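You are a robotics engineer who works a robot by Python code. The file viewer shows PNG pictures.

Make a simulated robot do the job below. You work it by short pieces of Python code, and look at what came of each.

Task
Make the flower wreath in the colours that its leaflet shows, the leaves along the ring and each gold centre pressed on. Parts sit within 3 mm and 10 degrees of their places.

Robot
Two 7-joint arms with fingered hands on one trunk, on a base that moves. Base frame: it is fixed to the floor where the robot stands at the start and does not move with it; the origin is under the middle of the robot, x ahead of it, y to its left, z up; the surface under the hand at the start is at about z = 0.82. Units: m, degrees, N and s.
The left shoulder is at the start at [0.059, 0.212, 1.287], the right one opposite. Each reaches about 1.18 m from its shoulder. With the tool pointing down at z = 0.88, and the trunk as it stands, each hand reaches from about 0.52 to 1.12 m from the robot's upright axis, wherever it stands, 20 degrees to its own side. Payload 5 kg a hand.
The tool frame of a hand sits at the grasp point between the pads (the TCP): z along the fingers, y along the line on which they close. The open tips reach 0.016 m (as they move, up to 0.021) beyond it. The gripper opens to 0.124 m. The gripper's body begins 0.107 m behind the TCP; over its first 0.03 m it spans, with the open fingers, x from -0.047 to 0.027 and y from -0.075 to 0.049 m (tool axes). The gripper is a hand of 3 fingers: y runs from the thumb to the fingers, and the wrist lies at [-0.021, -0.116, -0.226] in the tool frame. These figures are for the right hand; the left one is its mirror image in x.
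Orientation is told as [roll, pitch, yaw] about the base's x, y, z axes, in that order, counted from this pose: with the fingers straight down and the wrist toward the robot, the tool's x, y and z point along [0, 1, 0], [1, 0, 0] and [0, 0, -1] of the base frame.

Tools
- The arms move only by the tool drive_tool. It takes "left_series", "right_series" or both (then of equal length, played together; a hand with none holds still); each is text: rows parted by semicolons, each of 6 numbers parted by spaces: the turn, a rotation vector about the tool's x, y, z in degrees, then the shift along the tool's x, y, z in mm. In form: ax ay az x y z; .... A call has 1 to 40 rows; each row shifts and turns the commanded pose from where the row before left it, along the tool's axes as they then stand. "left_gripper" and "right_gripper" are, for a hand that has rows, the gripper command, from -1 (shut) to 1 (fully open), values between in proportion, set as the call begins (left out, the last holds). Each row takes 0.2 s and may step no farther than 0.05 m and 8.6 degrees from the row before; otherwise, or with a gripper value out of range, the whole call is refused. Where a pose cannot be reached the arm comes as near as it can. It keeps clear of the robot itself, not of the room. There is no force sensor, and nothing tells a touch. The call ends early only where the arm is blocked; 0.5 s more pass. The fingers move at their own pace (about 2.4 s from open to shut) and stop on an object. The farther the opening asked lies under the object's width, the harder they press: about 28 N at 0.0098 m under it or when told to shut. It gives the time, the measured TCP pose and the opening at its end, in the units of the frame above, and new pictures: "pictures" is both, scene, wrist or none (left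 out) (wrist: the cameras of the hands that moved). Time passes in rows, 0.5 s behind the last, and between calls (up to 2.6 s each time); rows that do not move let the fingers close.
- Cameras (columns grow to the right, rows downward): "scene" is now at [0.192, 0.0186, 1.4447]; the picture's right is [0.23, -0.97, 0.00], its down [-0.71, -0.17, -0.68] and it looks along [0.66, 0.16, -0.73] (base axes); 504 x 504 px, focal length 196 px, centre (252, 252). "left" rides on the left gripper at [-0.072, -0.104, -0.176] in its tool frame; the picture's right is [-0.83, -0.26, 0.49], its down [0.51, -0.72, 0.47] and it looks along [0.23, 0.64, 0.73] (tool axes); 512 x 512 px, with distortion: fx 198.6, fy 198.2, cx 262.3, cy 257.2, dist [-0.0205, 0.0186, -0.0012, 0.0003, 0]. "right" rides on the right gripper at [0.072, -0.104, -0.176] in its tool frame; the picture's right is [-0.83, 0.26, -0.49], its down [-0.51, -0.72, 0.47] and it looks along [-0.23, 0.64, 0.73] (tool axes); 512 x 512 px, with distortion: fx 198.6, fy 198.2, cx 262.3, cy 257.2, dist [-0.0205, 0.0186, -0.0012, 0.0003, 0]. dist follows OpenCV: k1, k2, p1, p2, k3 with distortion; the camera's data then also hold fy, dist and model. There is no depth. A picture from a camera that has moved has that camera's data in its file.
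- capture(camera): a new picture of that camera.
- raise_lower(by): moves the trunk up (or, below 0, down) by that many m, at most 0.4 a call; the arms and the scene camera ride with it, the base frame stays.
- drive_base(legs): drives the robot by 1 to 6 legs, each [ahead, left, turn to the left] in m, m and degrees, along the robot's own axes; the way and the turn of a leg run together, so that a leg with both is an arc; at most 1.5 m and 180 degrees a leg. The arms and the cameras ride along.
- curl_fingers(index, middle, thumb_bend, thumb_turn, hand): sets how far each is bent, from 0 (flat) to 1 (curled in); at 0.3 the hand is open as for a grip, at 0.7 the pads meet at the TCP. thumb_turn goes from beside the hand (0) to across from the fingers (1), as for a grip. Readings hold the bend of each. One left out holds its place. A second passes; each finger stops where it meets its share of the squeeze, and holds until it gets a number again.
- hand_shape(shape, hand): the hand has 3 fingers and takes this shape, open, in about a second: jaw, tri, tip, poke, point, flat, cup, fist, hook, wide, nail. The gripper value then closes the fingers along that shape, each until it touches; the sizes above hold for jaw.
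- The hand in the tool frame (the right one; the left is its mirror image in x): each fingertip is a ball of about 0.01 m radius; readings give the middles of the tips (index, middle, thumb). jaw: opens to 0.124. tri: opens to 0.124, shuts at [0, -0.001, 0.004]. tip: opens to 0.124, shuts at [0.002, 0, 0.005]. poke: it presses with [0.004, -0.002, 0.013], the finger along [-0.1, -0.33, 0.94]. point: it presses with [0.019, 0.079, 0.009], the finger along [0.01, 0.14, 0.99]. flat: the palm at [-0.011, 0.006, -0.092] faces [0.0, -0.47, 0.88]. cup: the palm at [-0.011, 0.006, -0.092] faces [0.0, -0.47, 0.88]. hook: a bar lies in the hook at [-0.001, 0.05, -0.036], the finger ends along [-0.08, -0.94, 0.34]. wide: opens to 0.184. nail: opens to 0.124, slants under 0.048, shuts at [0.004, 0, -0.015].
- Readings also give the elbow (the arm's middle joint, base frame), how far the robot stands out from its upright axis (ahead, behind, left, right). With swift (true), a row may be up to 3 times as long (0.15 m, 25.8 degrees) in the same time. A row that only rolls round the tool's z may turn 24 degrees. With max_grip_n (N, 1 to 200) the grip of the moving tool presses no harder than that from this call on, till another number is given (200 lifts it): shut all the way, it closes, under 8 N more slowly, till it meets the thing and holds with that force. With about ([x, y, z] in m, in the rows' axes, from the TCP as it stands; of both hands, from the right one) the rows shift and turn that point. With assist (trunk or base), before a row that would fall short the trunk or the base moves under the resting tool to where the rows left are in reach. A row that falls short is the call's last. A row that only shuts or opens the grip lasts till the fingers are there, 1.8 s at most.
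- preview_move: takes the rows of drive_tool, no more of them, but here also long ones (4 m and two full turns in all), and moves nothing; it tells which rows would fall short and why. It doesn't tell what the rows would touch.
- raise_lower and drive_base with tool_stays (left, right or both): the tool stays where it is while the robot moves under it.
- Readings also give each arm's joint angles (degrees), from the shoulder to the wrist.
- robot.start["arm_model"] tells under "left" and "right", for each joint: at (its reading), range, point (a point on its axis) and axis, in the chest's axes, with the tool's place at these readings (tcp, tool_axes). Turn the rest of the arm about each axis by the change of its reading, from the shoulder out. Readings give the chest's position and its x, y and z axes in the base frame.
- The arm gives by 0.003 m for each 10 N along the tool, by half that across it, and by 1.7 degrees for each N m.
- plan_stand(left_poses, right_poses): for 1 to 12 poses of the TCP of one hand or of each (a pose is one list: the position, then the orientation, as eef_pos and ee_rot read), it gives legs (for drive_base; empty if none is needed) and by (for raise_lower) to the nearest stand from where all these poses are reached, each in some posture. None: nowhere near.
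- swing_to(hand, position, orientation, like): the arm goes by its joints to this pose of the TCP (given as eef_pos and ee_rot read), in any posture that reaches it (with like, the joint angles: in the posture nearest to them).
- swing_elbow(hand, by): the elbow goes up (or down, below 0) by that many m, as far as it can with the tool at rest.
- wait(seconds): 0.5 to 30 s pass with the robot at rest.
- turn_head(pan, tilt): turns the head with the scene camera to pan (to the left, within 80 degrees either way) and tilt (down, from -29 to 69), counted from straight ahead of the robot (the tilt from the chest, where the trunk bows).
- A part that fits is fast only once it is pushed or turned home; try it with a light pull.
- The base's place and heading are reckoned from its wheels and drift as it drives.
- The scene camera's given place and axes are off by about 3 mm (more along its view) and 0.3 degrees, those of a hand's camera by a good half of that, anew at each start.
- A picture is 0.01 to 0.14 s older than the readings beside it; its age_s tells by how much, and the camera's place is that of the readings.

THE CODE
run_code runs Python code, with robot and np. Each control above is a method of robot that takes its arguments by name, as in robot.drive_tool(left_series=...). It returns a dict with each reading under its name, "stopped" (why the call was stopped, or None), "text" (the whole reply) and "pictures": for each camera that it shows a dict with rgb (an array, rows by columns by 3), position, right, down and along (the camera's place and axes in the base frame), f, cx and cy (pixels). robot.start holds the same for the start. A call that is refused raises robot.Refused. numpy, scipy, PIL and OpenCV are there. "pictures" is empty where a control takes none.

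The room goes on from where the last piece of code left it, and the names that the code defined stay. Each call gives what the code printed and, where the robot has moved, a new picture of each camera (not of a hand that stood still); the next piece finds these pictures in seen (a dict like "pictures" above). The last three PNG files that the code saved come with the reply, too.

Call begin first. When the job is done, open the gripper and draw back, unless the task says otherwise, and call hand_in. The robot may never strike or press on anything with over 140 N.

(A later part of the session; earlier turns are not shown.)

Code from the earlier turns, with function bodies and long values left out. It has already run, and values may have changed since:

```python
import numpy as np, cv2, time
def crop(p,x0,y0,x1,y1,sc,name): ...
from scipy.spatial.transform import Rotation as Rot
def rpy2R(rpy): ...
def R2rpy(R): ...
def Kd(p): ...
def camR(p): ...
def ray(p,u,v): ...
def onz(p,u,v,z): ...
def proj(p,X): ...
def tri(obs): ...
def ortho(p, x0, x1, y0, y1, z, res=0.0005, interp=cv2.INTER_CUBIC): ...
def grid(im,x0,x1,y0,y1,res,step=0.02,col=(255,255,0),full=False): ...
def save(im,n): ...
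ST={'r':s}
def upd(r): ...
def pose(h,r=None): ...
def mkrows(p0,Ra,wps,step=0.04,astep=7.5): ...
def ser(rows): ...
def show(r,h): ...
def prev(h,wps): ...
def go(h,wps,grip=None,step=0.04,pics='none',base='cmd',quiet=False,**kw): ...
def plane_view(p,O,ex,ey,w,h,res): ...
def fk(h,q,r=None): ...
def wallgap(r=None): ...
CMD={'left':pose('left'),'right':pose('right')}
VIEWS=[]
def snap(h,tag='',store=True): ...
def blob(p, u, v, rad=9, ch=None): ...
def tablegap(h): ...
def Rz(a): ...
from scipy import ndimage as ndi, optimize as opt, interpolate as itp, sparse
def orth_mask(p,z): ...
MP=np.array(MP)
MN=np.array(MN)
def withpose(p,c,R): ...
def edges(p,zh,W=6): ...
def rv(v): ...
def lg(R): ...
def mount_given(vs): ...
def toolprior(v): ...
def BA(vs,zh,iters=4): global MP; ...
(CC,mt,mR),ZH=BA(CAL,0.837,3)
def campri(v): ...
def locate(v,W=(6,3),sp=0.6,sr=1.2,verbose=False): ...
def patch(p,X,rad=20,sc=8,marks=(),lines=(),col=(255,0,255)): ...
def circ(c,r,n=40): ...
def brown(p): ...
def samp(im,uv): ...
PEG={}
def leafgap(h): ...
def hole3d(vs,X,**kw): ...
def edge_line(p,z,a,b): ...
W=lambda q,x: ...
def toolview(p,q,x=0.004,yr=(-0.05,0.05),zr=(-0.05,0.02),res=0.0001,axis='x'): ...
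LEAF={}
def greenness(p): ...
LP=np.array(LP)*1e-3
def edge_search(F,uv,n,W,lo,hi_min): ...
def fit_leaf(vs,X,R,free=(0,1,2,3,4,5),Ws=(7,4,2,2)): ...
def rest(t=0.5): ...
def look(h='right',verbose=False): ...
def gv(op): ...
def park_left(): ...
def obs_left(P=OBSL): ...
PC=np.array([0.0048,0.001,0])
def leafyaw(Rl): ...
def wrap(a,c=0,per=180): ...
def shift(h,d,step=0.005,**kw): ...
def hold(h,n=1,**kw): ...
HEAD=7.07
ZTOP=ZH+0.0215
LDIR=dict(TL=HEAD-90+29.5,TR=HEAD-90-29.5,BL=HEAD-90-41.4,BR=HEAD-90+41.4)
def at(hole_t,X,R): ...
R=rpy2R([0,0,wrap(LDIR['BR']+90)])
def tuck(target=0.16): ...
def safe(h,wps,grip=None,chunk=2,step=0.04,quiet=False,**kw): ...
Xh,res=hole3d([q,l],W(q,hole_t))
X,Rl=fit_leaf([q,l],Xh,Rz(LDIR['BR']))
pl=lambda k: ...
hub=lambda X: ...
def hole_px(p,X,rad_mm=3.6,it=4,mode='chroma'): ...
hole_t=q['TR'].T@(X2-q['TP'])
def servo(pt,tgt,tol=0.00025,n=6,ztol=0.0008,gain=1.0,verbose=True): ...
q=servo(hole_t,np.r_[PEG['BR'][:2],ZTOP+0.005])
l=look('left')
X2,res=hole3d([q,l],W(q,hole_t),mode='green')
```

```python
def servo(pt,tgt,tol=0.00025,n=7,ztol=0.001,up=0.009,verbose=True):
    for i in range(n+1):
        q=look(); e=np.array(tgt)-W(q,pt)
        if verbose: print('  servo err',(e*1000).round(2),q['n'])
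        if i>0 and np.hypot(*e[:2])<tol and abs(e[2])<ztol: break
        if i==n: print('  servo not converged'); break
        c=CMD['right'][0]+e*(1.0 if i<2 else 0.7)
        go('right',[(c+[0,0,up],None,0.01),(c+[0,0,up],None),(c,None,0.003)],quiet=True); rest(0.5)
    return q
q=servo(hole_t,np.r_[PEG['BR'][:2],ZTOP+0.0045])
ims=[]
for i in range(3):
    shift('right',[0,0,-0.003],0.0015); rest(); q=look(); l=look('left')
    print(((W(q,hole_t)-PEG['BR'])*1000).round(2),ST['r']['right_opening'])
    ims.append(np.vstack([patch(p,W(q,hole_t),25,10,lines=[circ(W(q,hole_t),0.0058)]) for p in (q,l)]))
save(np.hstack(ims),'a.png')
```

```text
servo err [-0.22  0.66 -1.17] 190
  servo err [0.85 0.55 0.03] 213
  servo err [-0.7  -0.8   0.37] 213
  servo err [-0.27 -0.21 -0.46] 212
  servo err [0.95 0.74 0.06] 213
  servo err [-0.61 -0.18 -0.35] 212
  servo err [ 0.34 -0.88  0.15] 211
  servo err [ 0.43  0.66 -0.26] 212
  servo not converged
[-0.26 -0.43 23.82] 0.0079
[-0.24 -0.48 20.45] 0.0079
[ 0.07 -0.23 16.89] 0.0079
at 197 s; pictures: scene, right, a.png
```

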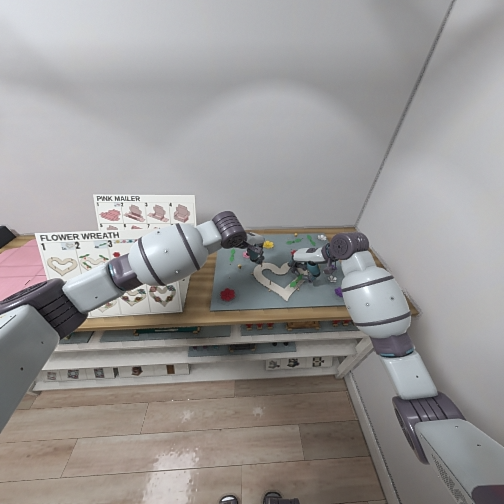

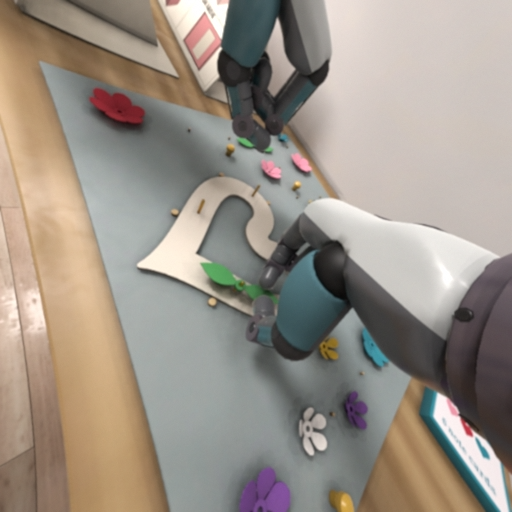

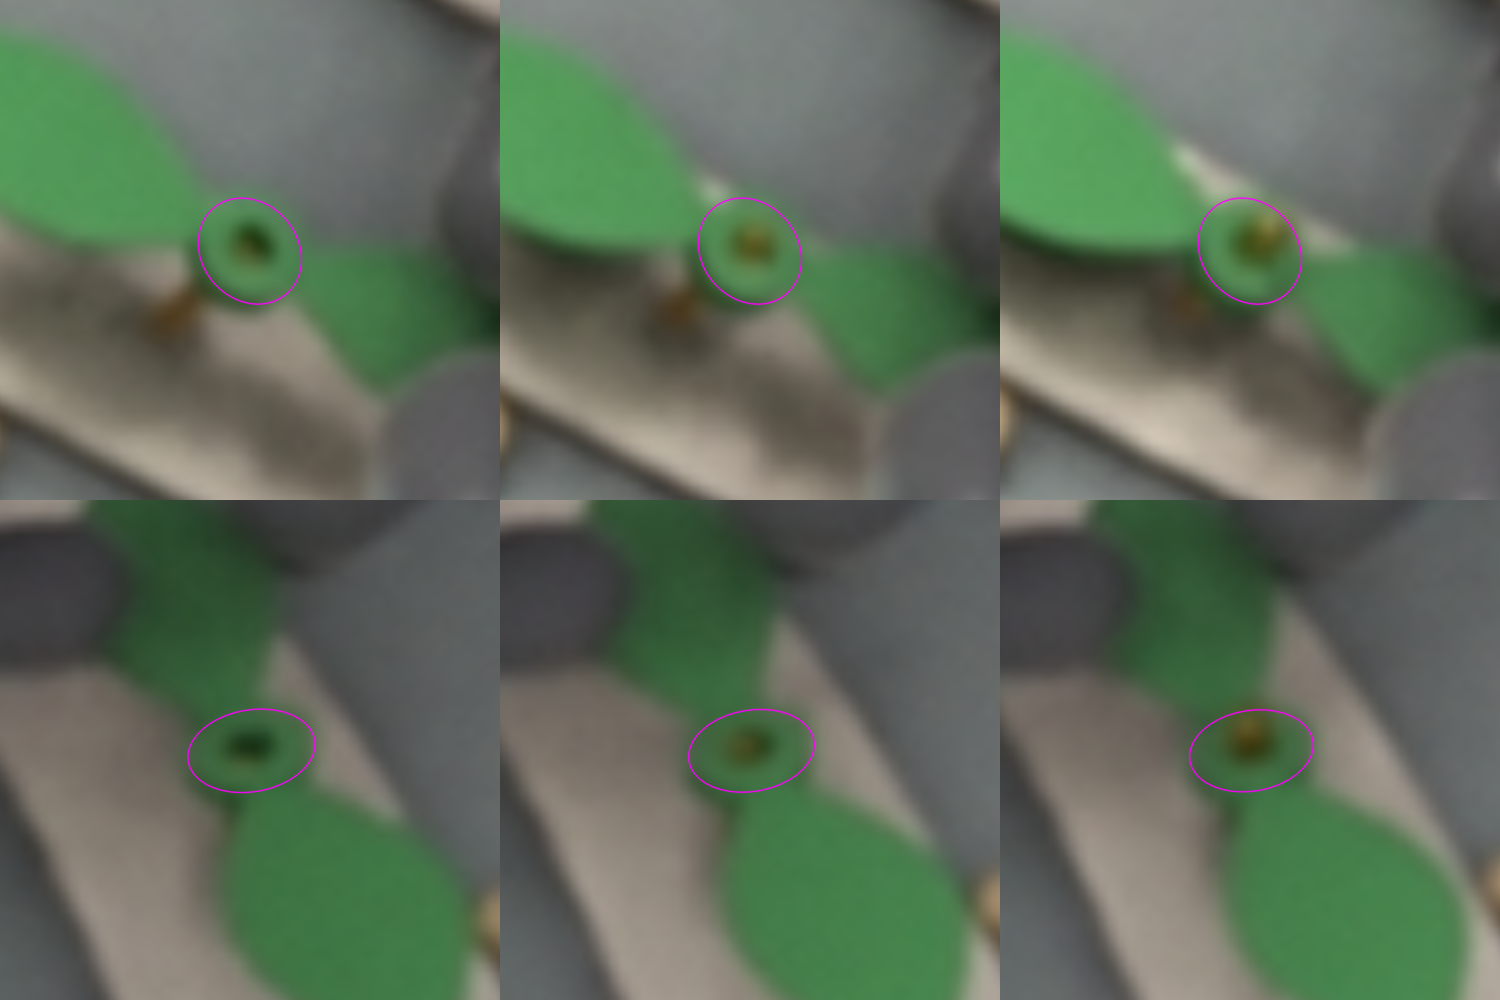

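```python
shift('right',[0,0,-0.008],0.002); rest(); q=look(); e=W(q,hole_t)-PEG['BR']; print((e*1000).round(2))
shift('right',[0,0,0.0028-e[2]],0.0015); rest(); q=look(); e=W(q,hole_t)-PEG['BR']; print((e*1000).round(2))
hold('right',1,right_gripper=gv(0.024)); rest(1.0); print(ST['r']['right_opening'])
shift('right',[0,0,0.012],0.004); shift('right',[0,0,0.04],0.015); rest()
q=look(); l=look('left')
X,Rl=fit_leaf([q,l],PEG['BR']+[0,0,0.0025],Rz(LDIR['BR'])); print('want',LDIR['BR'],PEG['BR'])
save(np.hstack([patch(p,PEG['BR'],50,8) for p in (q,l)]),'a.png')
```

```text
[ 0.07 -0.4   9.49]
[ 0.08 -0.05  2.74]
0.0251
leaf [601.34 105.92 839.62] rpy [  0.6   0.7 -34.5] [79, 84] 0.23
want -41.53000000000001 [0.5993245  0.10782721 0.83514145]
at 205 s; pictures: scene, right, a.png
```

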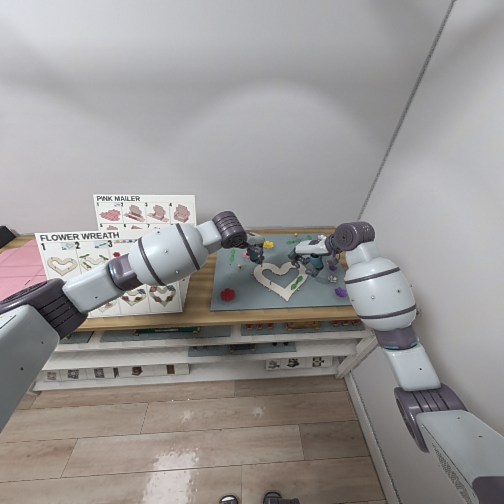

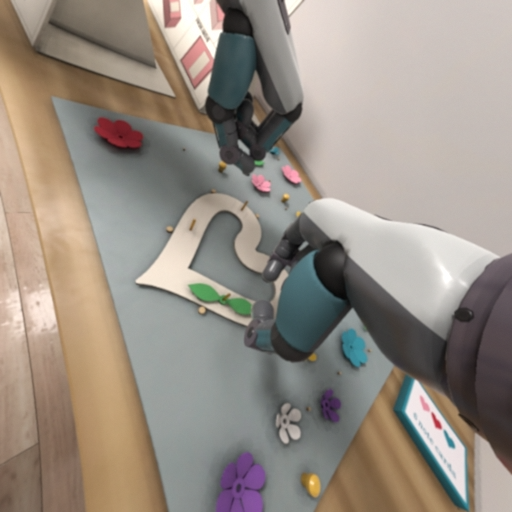

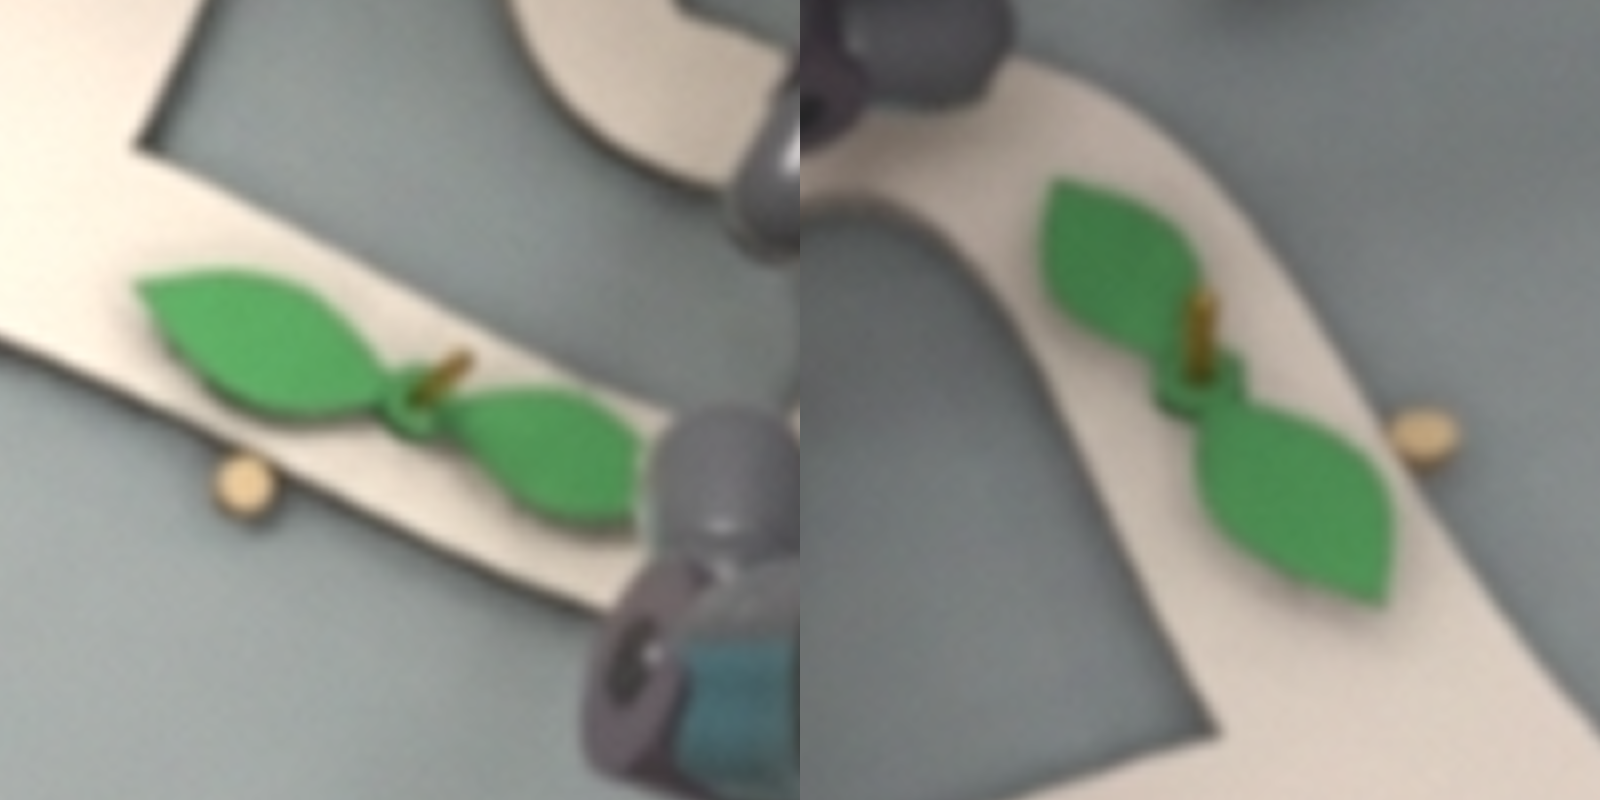

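```python
X0=PEG['BR']+[0,0,0.0025]
save(np.vstack([np.hstack([patch(p,PEG['BR'],42,11,marks=list(c+LP@Rz(-34.5).T),lines=hub(c)+pl('BR')) for p in (q,l)]) for c in (X0,)]),'a.png')
for p in (q,l): fit_leaf([p],X0,Rz(-35),free=(2,5))
for z in (0.0025,0.004): fit_leaf([q,l],PEG['BR']+[0,0,z],Rz(-35),free=(0,1,5))
```

```text
leaf [599.32 107.83 838.74] rpy [  0.   0. -34.] [80] 0.45
leaf [599.32 107.83 841.05] rpy [  0.    0.  -35.5] [81] 0.34
leaf [600.67 106.43 837.64] rpy [  0.    0.  -35.2] [81, 76] 0.7
leaf [601.13 106.14 839.14] rpy [  0.    0.  -34.6] [80, 83] 0.24
at 205 s; pictures: a.png
```

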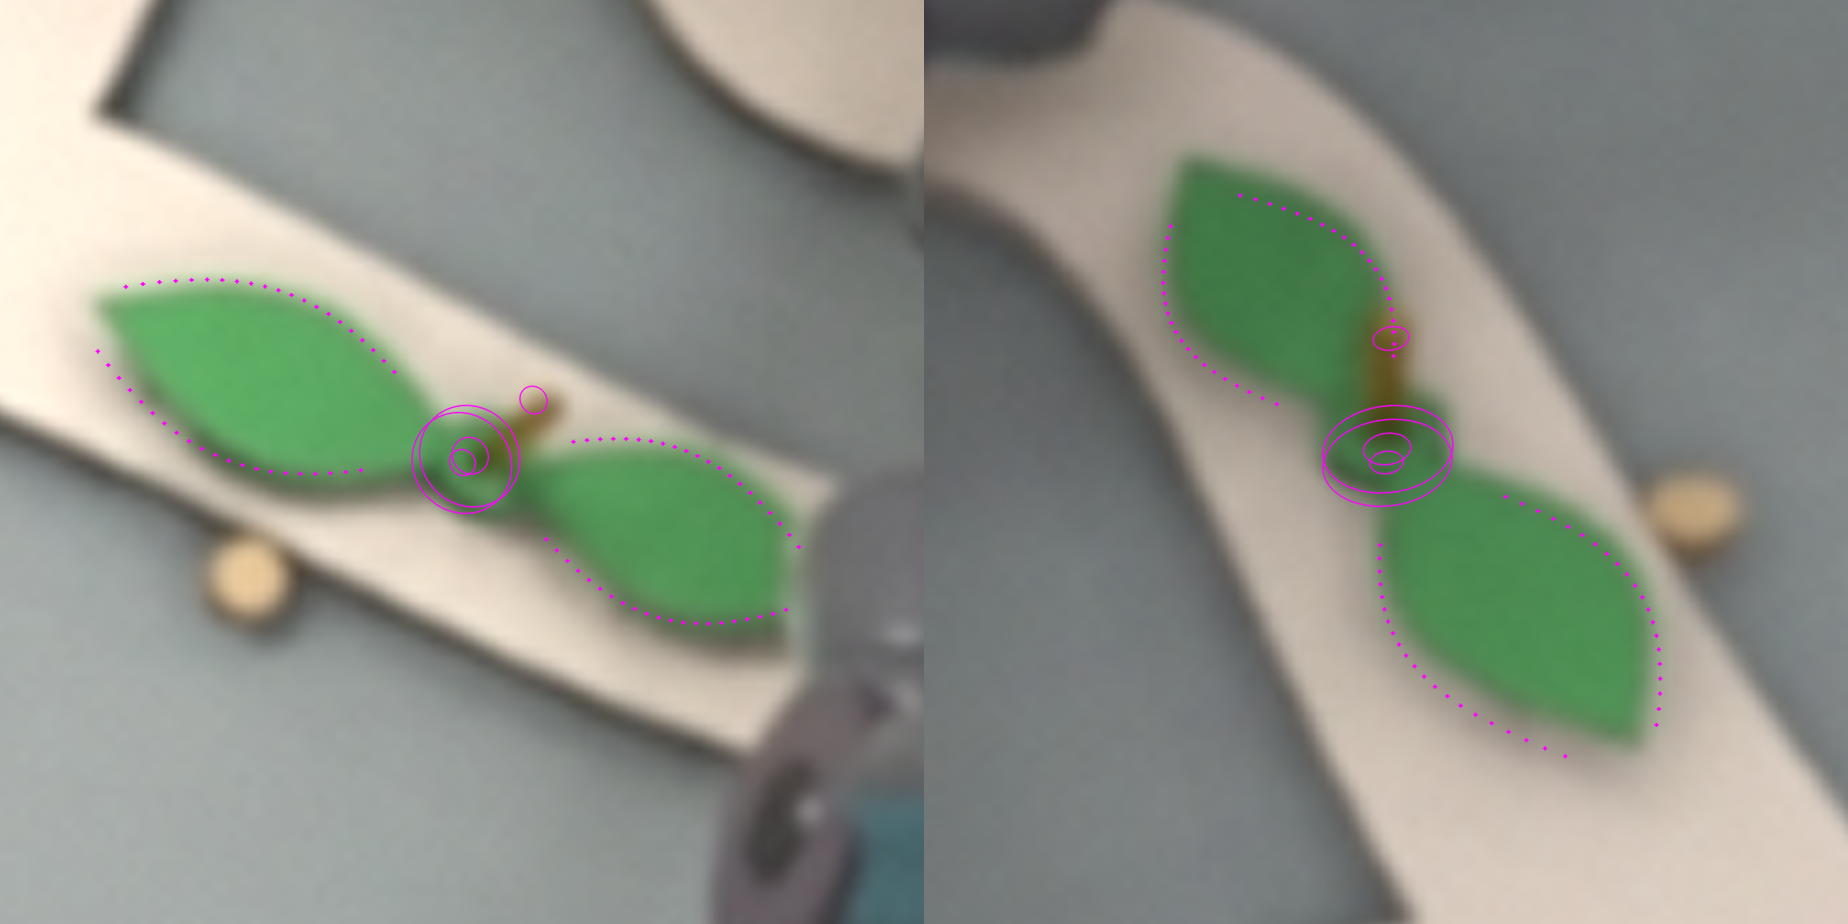

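```python
for p in (q,l):
    a=locate(p0:=VIEWS[-2] if p is q else VIEWS[-1],verbose=True); b=locate(p0,sp=5,sr=15,W=(6,4,3),verbose=True)
b=[locate(v,sp=5,sr=15,W=(6,4,3)) for v in VIEWS[-2:]]
X3=np.c_[MP,np.full(len(MP),ZH)]
save(np.vstack([np.hstack([patch(p,[0.62,0.16,ZH],115,4,marks=list(X3[::2]),lines=sum([pl(k) for k in PEG],[])) for p in ps]) for ps in ((q,l),b)]),'a.png')
```

```text
locate right 241 0.205 [ 0.7 -0.3  1.   1.5 -0.2 -3.9] TCP [622.87  87.57 886.26]
locate right 240 0.049 [ -0.8   0.6   0.8   0.7  -0.8 -21.4] TCP [621.36  88.46 886.02]
locate left 298 0.254 [-0.6  0.2 -0.1  1.3 -0.8 -5.9] TCP [639.08 281.33 899.63]
locate left 298 0.051 [  1.2   0.8  -0.4  -0.6  -1.1 -21.2] TCP [640.87 281.92 899.33]
at 205 s; pictures: a.png
```

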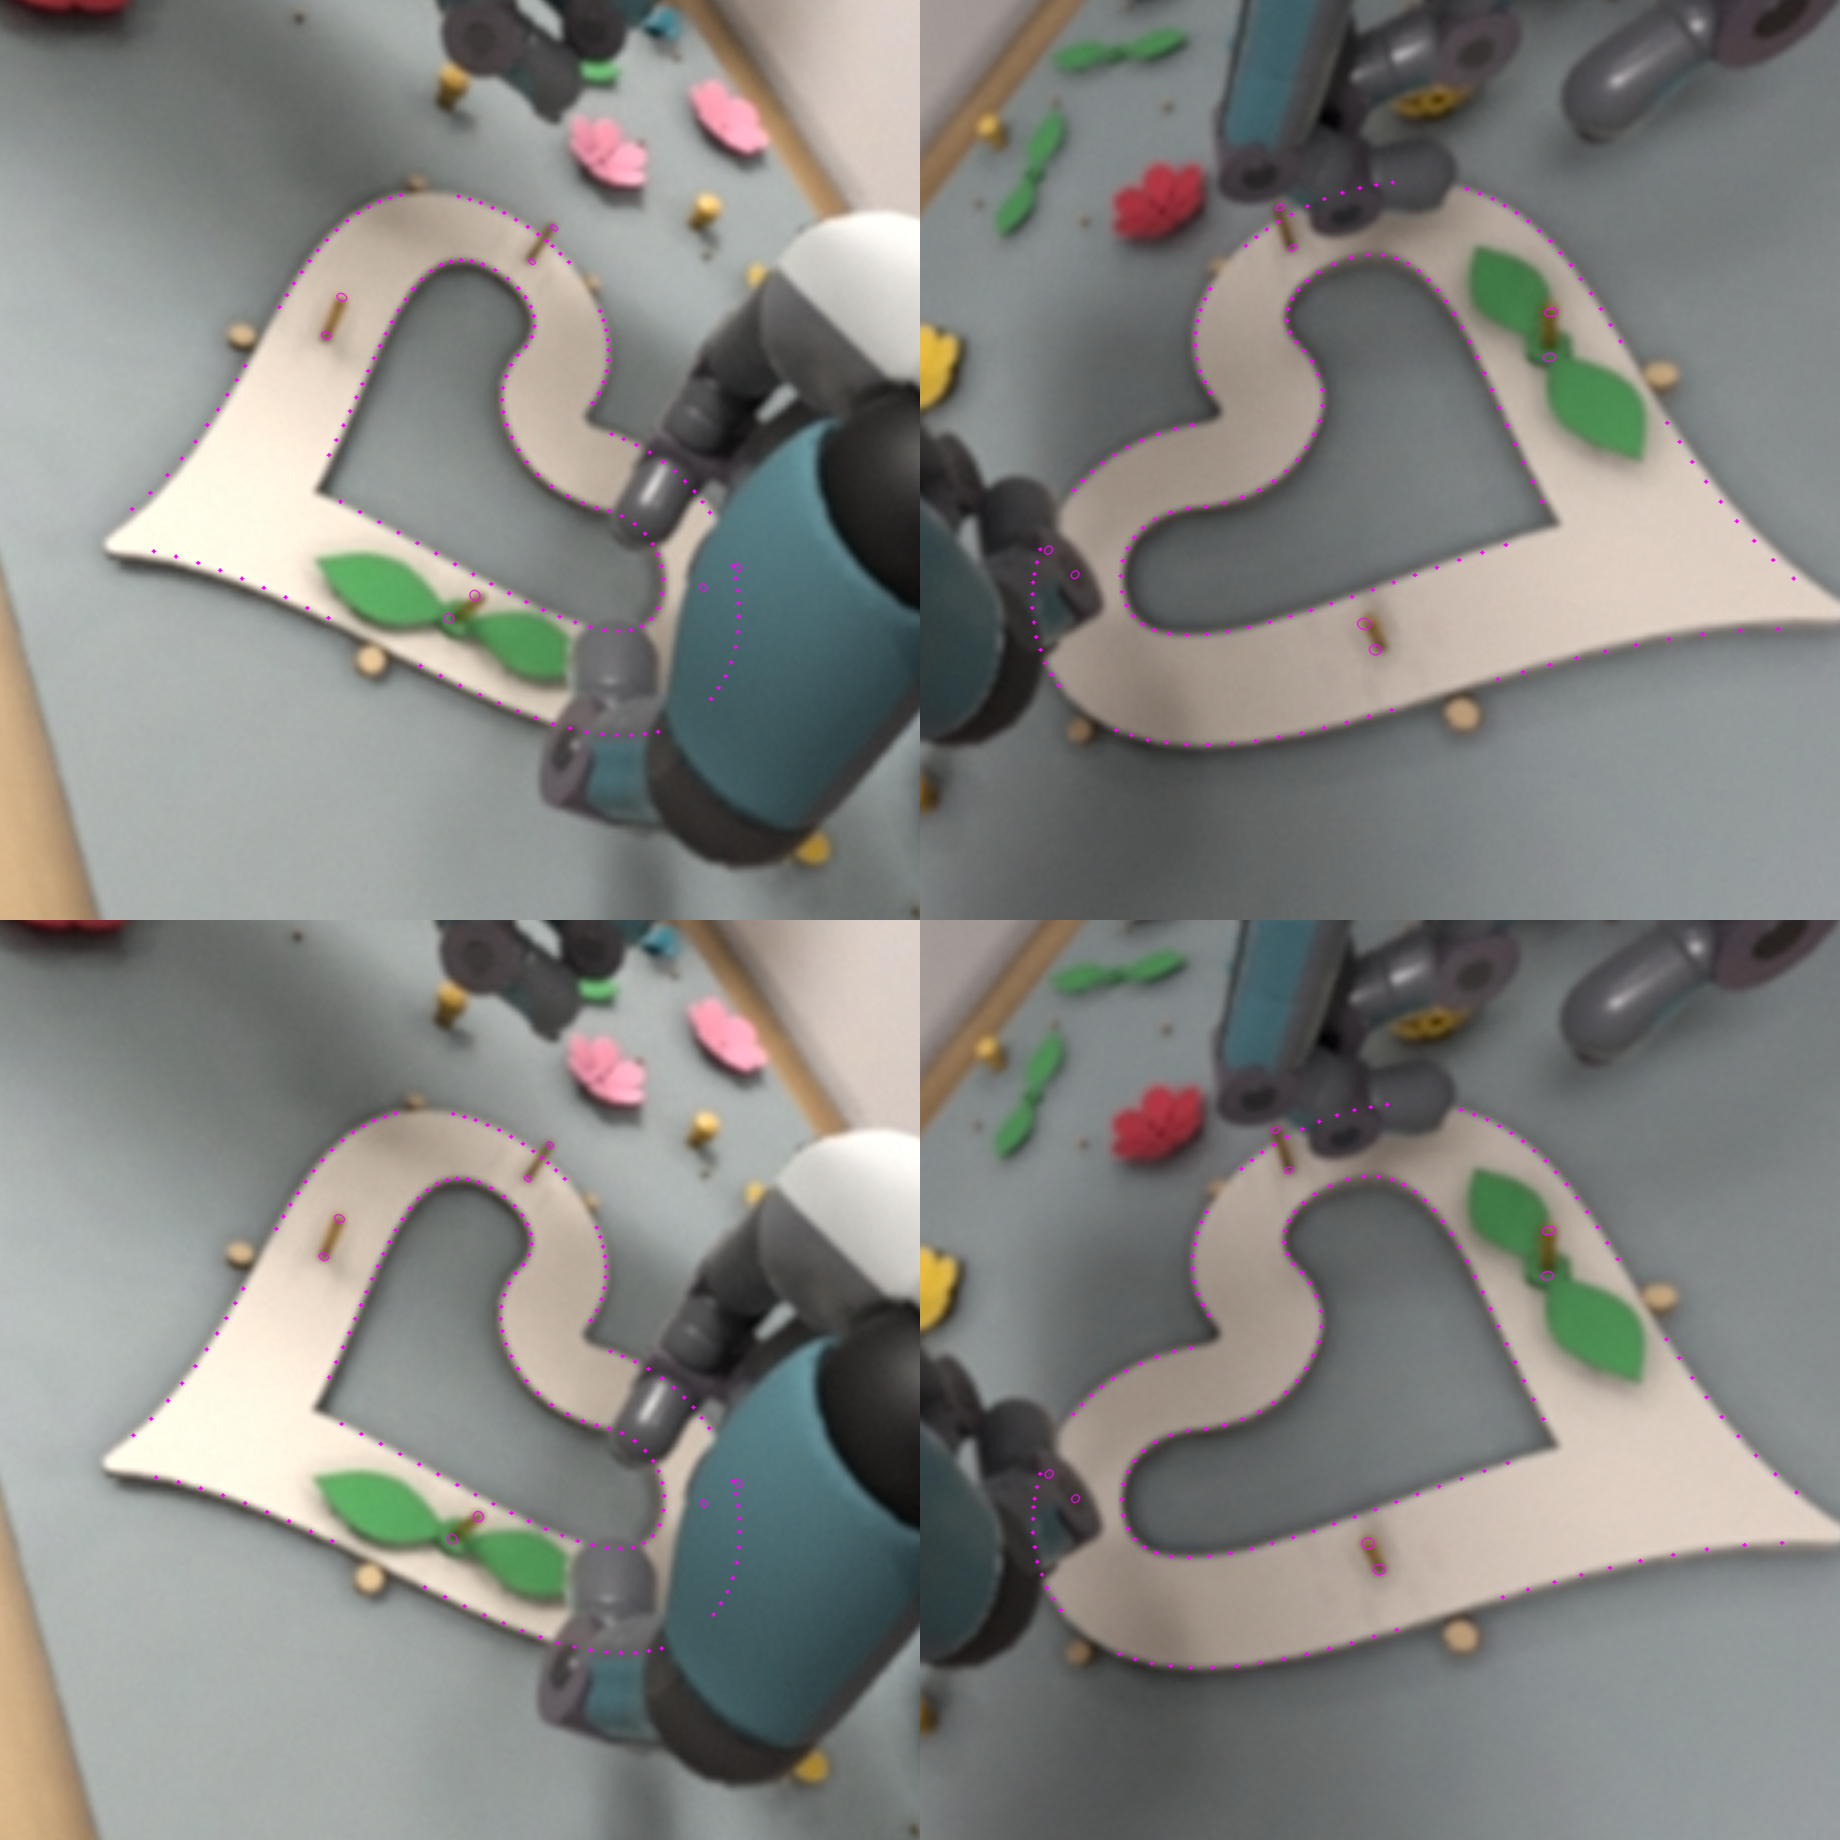

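```python
def retrack(vs):
    global MP,MN,HEAD
    ths=[];ts=[];c=np.array([0.63,0.16,ZH])
    for v in vs:
        b=locate(v,sp=5,sr=15,W=(6,4,3)); c0,Rp=campri(v)
        Rd=Rp@camR(b).T; th=np.degrees(np.arctan2(Rd[1,0],Rd[0,0]))
        ths.append(th); ts.append((c0+Rd@(c-b['position'])-c)[:2])
    th=np.mean(ths); t=np.mean(ts,0); Q=Rz(th)[:2,:2]
    MP=(MP-c[:2])@Q.T+c[:2]+t; MN=MN@Q.T; HEAD+=th
    for k in PEG: PEG[k]=np.r_[Q@(PEG[k][:2]-c[:2])+c[:2]+t,ZH]; LDIR[k]+=th
    print('ring moved',np.round(ths,2),(np.array(ts)*1000).round(1).tolist(),'heading',round(HEAD,2))
def look(h='right',verbose=False):
    v=snap(h); q=locate(v,verbose=verbose)
    if q['n']>60 and (q['med']>0.13 or abs(q['dx'][5])>3): print('  !! fit',h,q['n'],round(q['med'],2),q['dx'].round(1))
    return q
retrack(VIEWS[-2:])
q,l=[locate(v,verbose=True) for v in VIEWS[-2:]]
X,Rl=fit_leaf([q,l],PEG['BR']+[0,0,0.0025],Rz(LDIR['BR'])); print('want',LDIR['BR'],PEG['BR'])
```

```text
ring moved [1.22 1.22] [[-0.7, -0.5], [1.3, -1.0]] heading 8.29
locate right 240 0.052 [ 1.  -0.2  0.8  0.4 -0.4 -0.3] TCP [623.16  87.61 886.03]
locate left 298 0.052 [-1.   0.3 -0.3 -0.2 -0.  -0.3] TCP [638.67 281.41 899.42]
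leaf [601.68 105.71 839.49] rpy [  1.8   0.8 -34.4] [79, 83] 0.24
want -40.309332463858425 [0.60073238 0.10646863 0.83514145]
at 205 s; pictures: none, as the robot has not moved
```

```python
def dirv(a): return np.array([np.cos(np.radians(a)),np.sin(np.radians(a)),0])
def leaf_err(k,vs,a0=None):
    X,Rl=fit_leaf(vs,PEG[k]+[0,0,0.0035],Rz(LDIR[k] if a0 is None else a0),free=(0,1,2,5)); e=wrap(leafyaw(Rl)-LDIR[k]); print('  leaf',k,'angle error',round(e,1),'offset',((X-PEG[k])*1000).round(1)); return e
k='BR'; R=rpy2R([0,0,wrap(LDIR[k]+90)]); ny=R[:,1]
P=PEG[k]-R@np.array([0.0293,-0.001,0]); 
q=look(); off=CMD['right'][0]-q['TP']
go('right',[(np.r_[P[:2],0.86]+off,R,0.02),(np.r_[P[:2],0.839]+off,R,0.005)],quiet=True); rest()
q=look(); shift('right',np.r_[P[:2],0.8335]-q['TP'],0.002); rest()
for st in (0.006,0.002,0.001,0.001,0.001,0.001,0.001):
    shift('right',-ny*st,0.001); rest(); q=look(); l=look('left')
    print('y',round((q['TP']-PEG[k])@ny*1000,1),'z',round(q['TP'][2]*1000,1)); e=leaf_err(k,[l])
    if e<1.3: break
save(np.hstack([patch(p,PEG[k],50,8) for p in (q,l)]),'a.png')
```

```text
y -4.8 z 834.4
leaf [603.82 100.11 830.2 ] rpy [  0.    0.  -34.9] [73] 0.15
  leaf BR angle error 5.4 offset [ 3.1 -6.4 -4.9]
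y -7.0 z 834.5
leaf [602.91 101.69 833.37] rpy [  0.    0.  -37.9] [74] 0.21
  leaf BR angle error 2.4 offset [ 2.2 -4.8 -1.8]
y -7.6 z 834.5
leaf [602.98 101.28 832.57] rpy [  0.    0.  -40.9] [74] 0.22
  leaf BR angle error -0.6 offset [ 2.2 -5.2 -2.6]
at 213 s; pictures: scene, right, a.png
```

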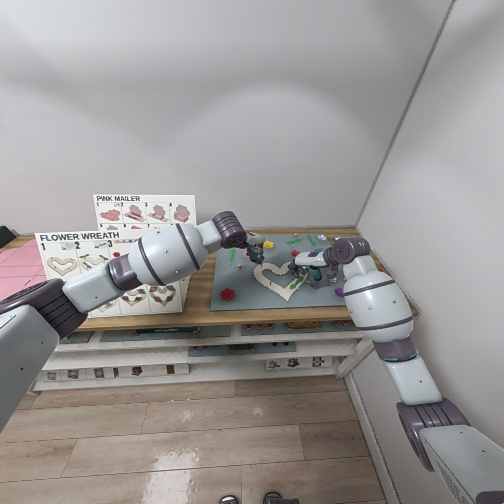

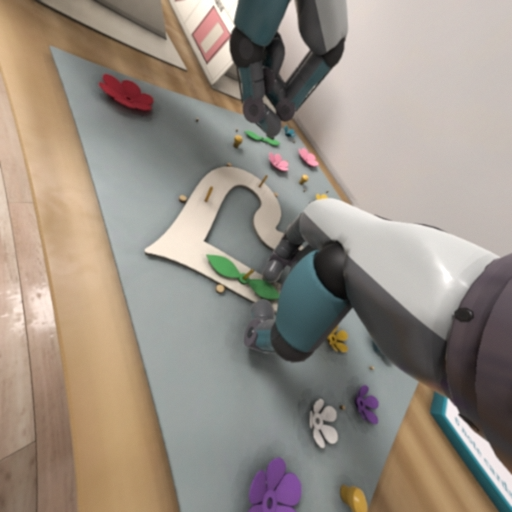

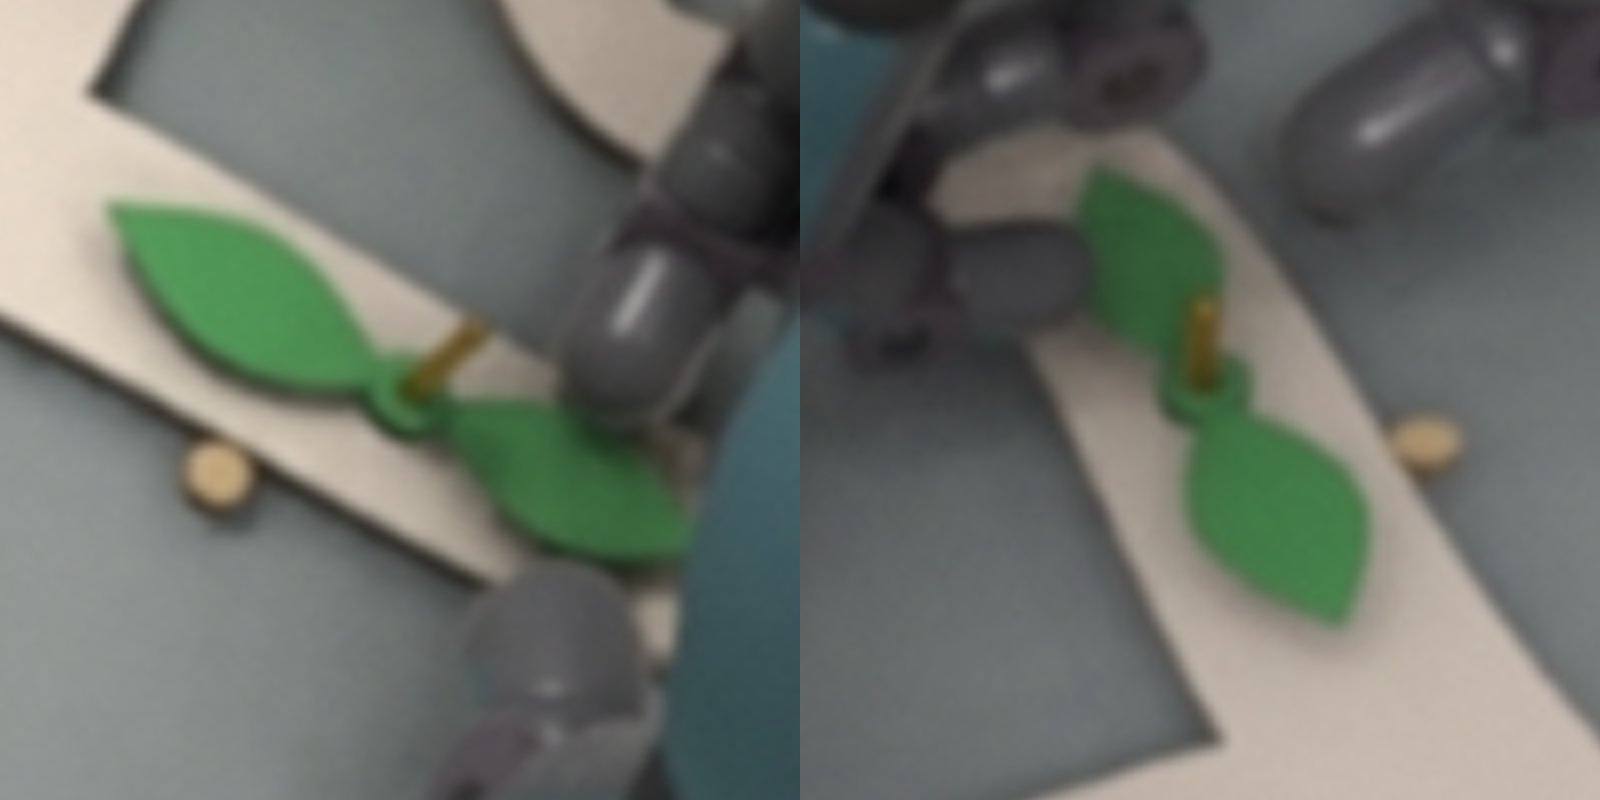

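```python
shift('right',ny*0.005,0.003); shift('right',[0,0,0.012],0.004); shift('right',[0,0,0.05],0.02); rest()
q=look(verbose=True); l=look('left',True); leaf_err('BR',[q,l])
BV=[]
for P,yw in (([0.74,0.06,0.93],20),([0.80,0.02,0.92],5),([0.84,-0.03,0.92],-5),([0.84,-0.03,0.92],-30)):
    safe('right',[(P,[0,0,yw])]); rest(0.7); BV.append(look(verbose=True))
save(np.hstack([v['rgb'] for v in BV]),'a.png')
save(np.hstack([grid(ortho(v,0.72,1.04,-0.12,0.24,0.833,0.0004),0.72,1.04,-0.12,0.24,0.0004,0.04) for v in BV[2:]]),'b.png')
```

```text
locate right 263 0.045 [ 0.8  0.7  0.6  0.3 -0.3  0.1] TCP [621.15  85.45 894.49]
locate left 301 0.054 [-1.   0.3 -0.4  0.1 -0.2 -0.9] TCP [638.65 281.46 899.4 ]
leaf [600.88 105.77 839.15] rpy [  0.    0.  -41.2] [84, 84] 0.29
  leaf BR angle error -0.9 offset [ 0.2 -0.7  4. ]
right at [0.7415, 0.0615, 0.9313] [0.0, 0.2, 20.1] op 0.0251 j [55.9, 20.3, -7.4, 95.3, 27.3, -88.4, -1.9] gaps 0.169 0.101 0.409
locate right 266 0.068 [-0.4  1.1  0.2 -0.3  0.1  1.1] TCP [740.77  63.03 931.54]
right at [0.8008, 0.019, 0.9211] [-0.1, 0.4, 5.1] op 0.0251 j [60.1, 19.2, -6.8, 85.8, 18.0, -84.7, 6.7] gaps 0.18 0.096 0.453
locate right 118 0.167 [-0.2  1.2  0.1  0.4 -0.   0.3] TCP [800.04  20.54 922.48]
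  !! fit right 118 0.17 [-0.2  1.2  0.1  0.4 -0.   0.3]
right at [0.8387, -0.0278, 0.9238] [-0.1, 0.1, -4.9] op 0.0251 j [63.6, 19.5, -5.5, 78.5, 12.8, -82.2, 11.8] gaps 0.175 0.099 0.484
locate right 20 0.098 [-0.4  0.4  0.   0.1  0.2 -0.2] TCP [838.23 -26.64 923.21]
right at [0.8391, -0.0302, 0.9216] [0.2, 0.1, -30.3] op 0.0251 j [64.6, 14.9, -6.0, 77.8, -5.5, -88.6, 34.6] gaps 0.212 0.092 0.436
locate right 11 None [0. 0. 0. 0. 0. 0.] TCP [839.38 -29.41 921.38]
at 224 s; pictures: scene, right, b.png
```

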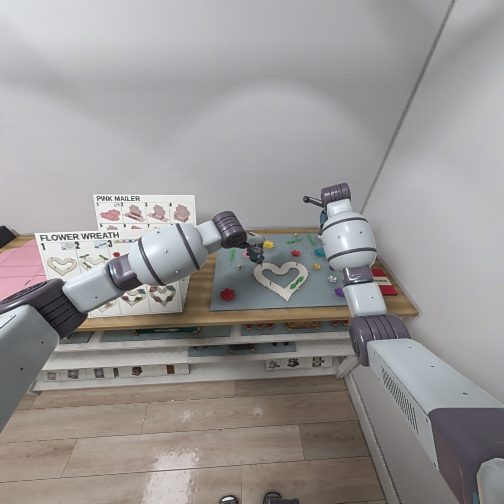

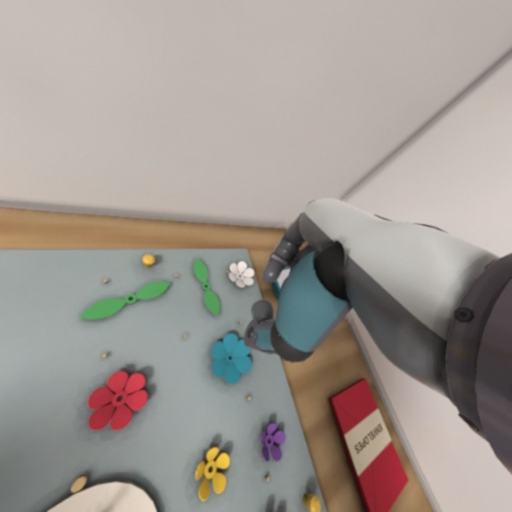

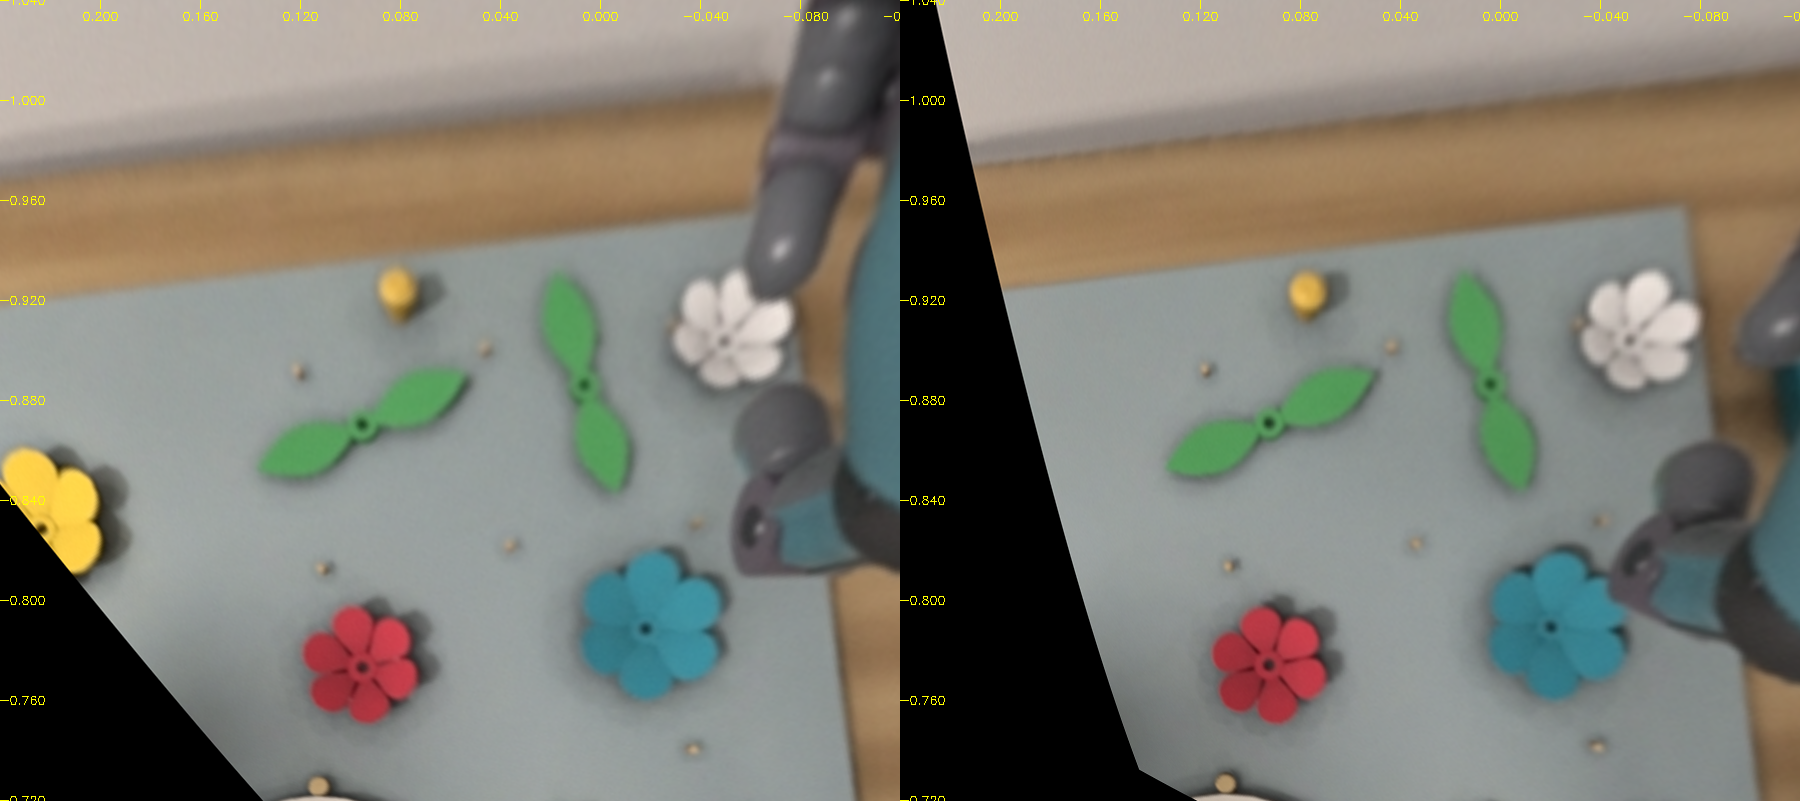

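```python
def look0(h='right'):
    # pose from the readings only (ring out of view)
    v=snap(h); c,R=campri(v); q=withpose(v,c,R); q['TP'],q['TR']=toolprior(v); q['n']=0; return q
def lookb():
    v=snap('right'); q=locate(v)
    if q['n']<100 or q['med']>0.15:
        c,R=campri(v); q=withpose(v,c,R); q['TP'],q['TR']=toolprior(v); q['n']=0
    return q
def hover_leaf(n,yawc,side=1,op=0.026):
    X,Rl=LEAF[n]; yaw=wrap(leafyaw(Rl)+90,yawc); R=rpy2R([0,0,yaw]); H=PC+[side*0.0245,0,0]; tgt=X-R@H
    safe('right',[(np.r_[tgt[:2],0.905],R)],grip=gv(op)); rest(0.6)
    q=lookb(); X,Rl=fit_leaf([q],np.r_[X[:2],0.833],Rl,free=(0,1,5))
    if np.linalg.norm(X-LEAF[n][0])>0.006: raise RuntimeError('leaf moved')
    LEAF[n]=(X,Rl); yaw=wrap(leafyaw(Rl)+90,yawc); R=rpy2R([0,0,yaw]); tgt=X-R@H
    safe('right',[(np.r_[tgt[:2],0.852],R,0.02)]); rest(0.7); q=lookb()
    X,Rl=fit_leaf([q],X,Rl,free=(0,1,5)); print('hub in tool',(q['TR'].T@(X-q['TP'])*1000).round(1),'want',H*1000)
    return q,X,H
def grab_leaf(q,X,H,z=0.8250):
    d=X-W(q,H); shift('right',[d[0],d[1],0.84-q['TP'][2]],0.006); shift('right',[0,0,-0.009],0.004); rest()
    q=lookb(); shift('right',[0,0,z-q['TP'][2]],0.002); rest(); qa=lookb(); print('down',(qa['TP']*1000).round(1),qa['n'])
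    hold('right',1,right_gripper=-1,max_grip_n=5); rest(1.5); print(ST['r']['right_fingertips'],ST['r']['right_opening'])
    return qa
LEAF[3]=fit_leaf(BV[1:3],*LEAF[3],free=(0,1,5)); LEAF[4]=fit_leaf(BV[1:3],*LEAF[4],free=(0,1,5))
q,X,H=hover_leaf(3,20,side=-1)
save(patch(q,X,70,7,marks=[X,W(q,PC+[0,0,-0.004])]),'a.png')
```

```text
leaf [870.49  95.11 833.  ] rpy [  0.    0.  -65.3] [84, 84] 0.2
leaf [886.35   6.07 833.  ] rpy [ 0.   0.  15.4] [72, 84] 0.15
right at [0.8626, 0.1138, 0.9057] [-0.2, 0.2, 24.7] op 0.026 j [69.5, 14.1, -11.9, 68.1, 26.9, -76.3, -11.3] gaps 0.224 0.101 0.374
leaf [869.95  93.23 833.  ] rpy [  0.    0.  -67.3] [42] 0.16
right at [0.8632, 0.1117, 0.8528] [0.2, 0.2, 22.9] op 0.026 j [66.9, 13.5, -11.9, 65.5, 25.7, -71.4, -10.8] gaps 0.228 0.08 0.375
leaf [870.14  92.34 833.  ] rpy [  0.    0.  -68.5] [30] 0.06
hub in tool [-20.6  -0.1  20.1] want [-19.7   1.    0. ]
at 230 s; pictures: scene, right, a.png
```

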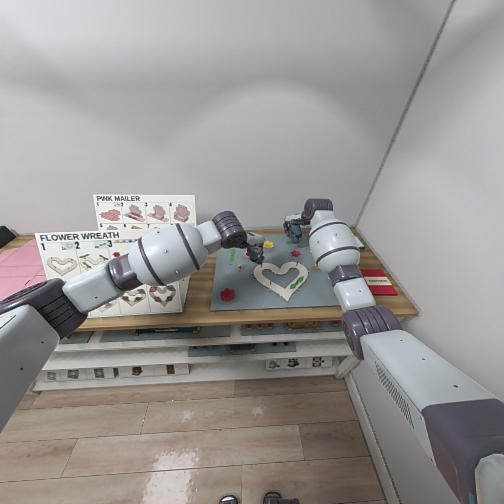

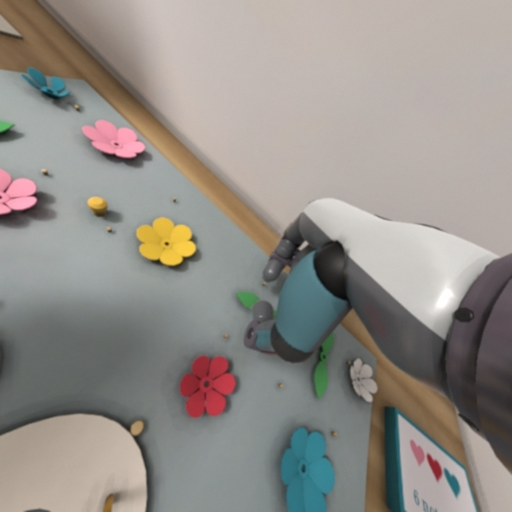

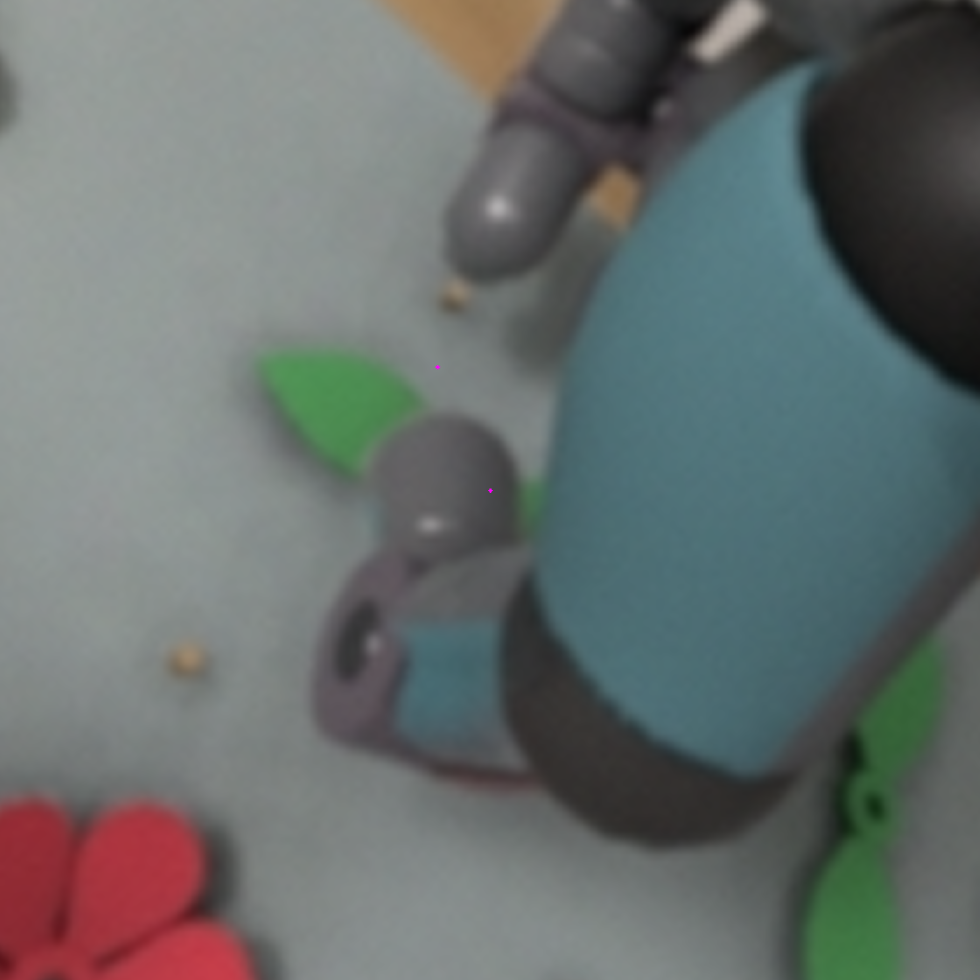

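```python
qa=grab_leaf(q,X,H)
shift('right',[0,0,0.010],0.005); rest(); qb=lookb()
shift('right',[-0.036,0.018,0],0.015); shift('right',[0,0,-0.0075],0.003); rest()
hold('right',1,right_gripper=gv(0.026)); rest(1.0)
shift('right',[0,0,0.012],0.004); shift('right',[0,0,0.06],0.02)
safe('right',[([0.845,0.075,0.905],None)]); rest(0.6)
q=lookb(); LEAF[3]=fit_leaf([q],LEAF[3][0]+[-0.036,0.018,0],Rz(-66),free=(0,1,5))
save(np.hstack([patch(p,W(p,PC),60,5) for p in (qa,qb,q)]),'a.png')
```

```text
down [861.2 110.2 825. ] 0
[[0.0073, 0.0098, -0.0147], [-0.013, -0.0035, -0.068], [0.0028, -0.015, -0.0169]] 0.0033
right at [0.8436, 0.0747, 0.9043] [0.3, 0.2, 23.0] op 0.0263 j [66.3, 17.0, -10.0, 73.0, 28.2, -78.2, -10.4] gaps 0.198 0.095 0.41
leaf [833.95 111.23 833.  ] rpy [  0.   0. -66.] [0] 0.0
at 246 s; pictures: scene, right, a.png
```

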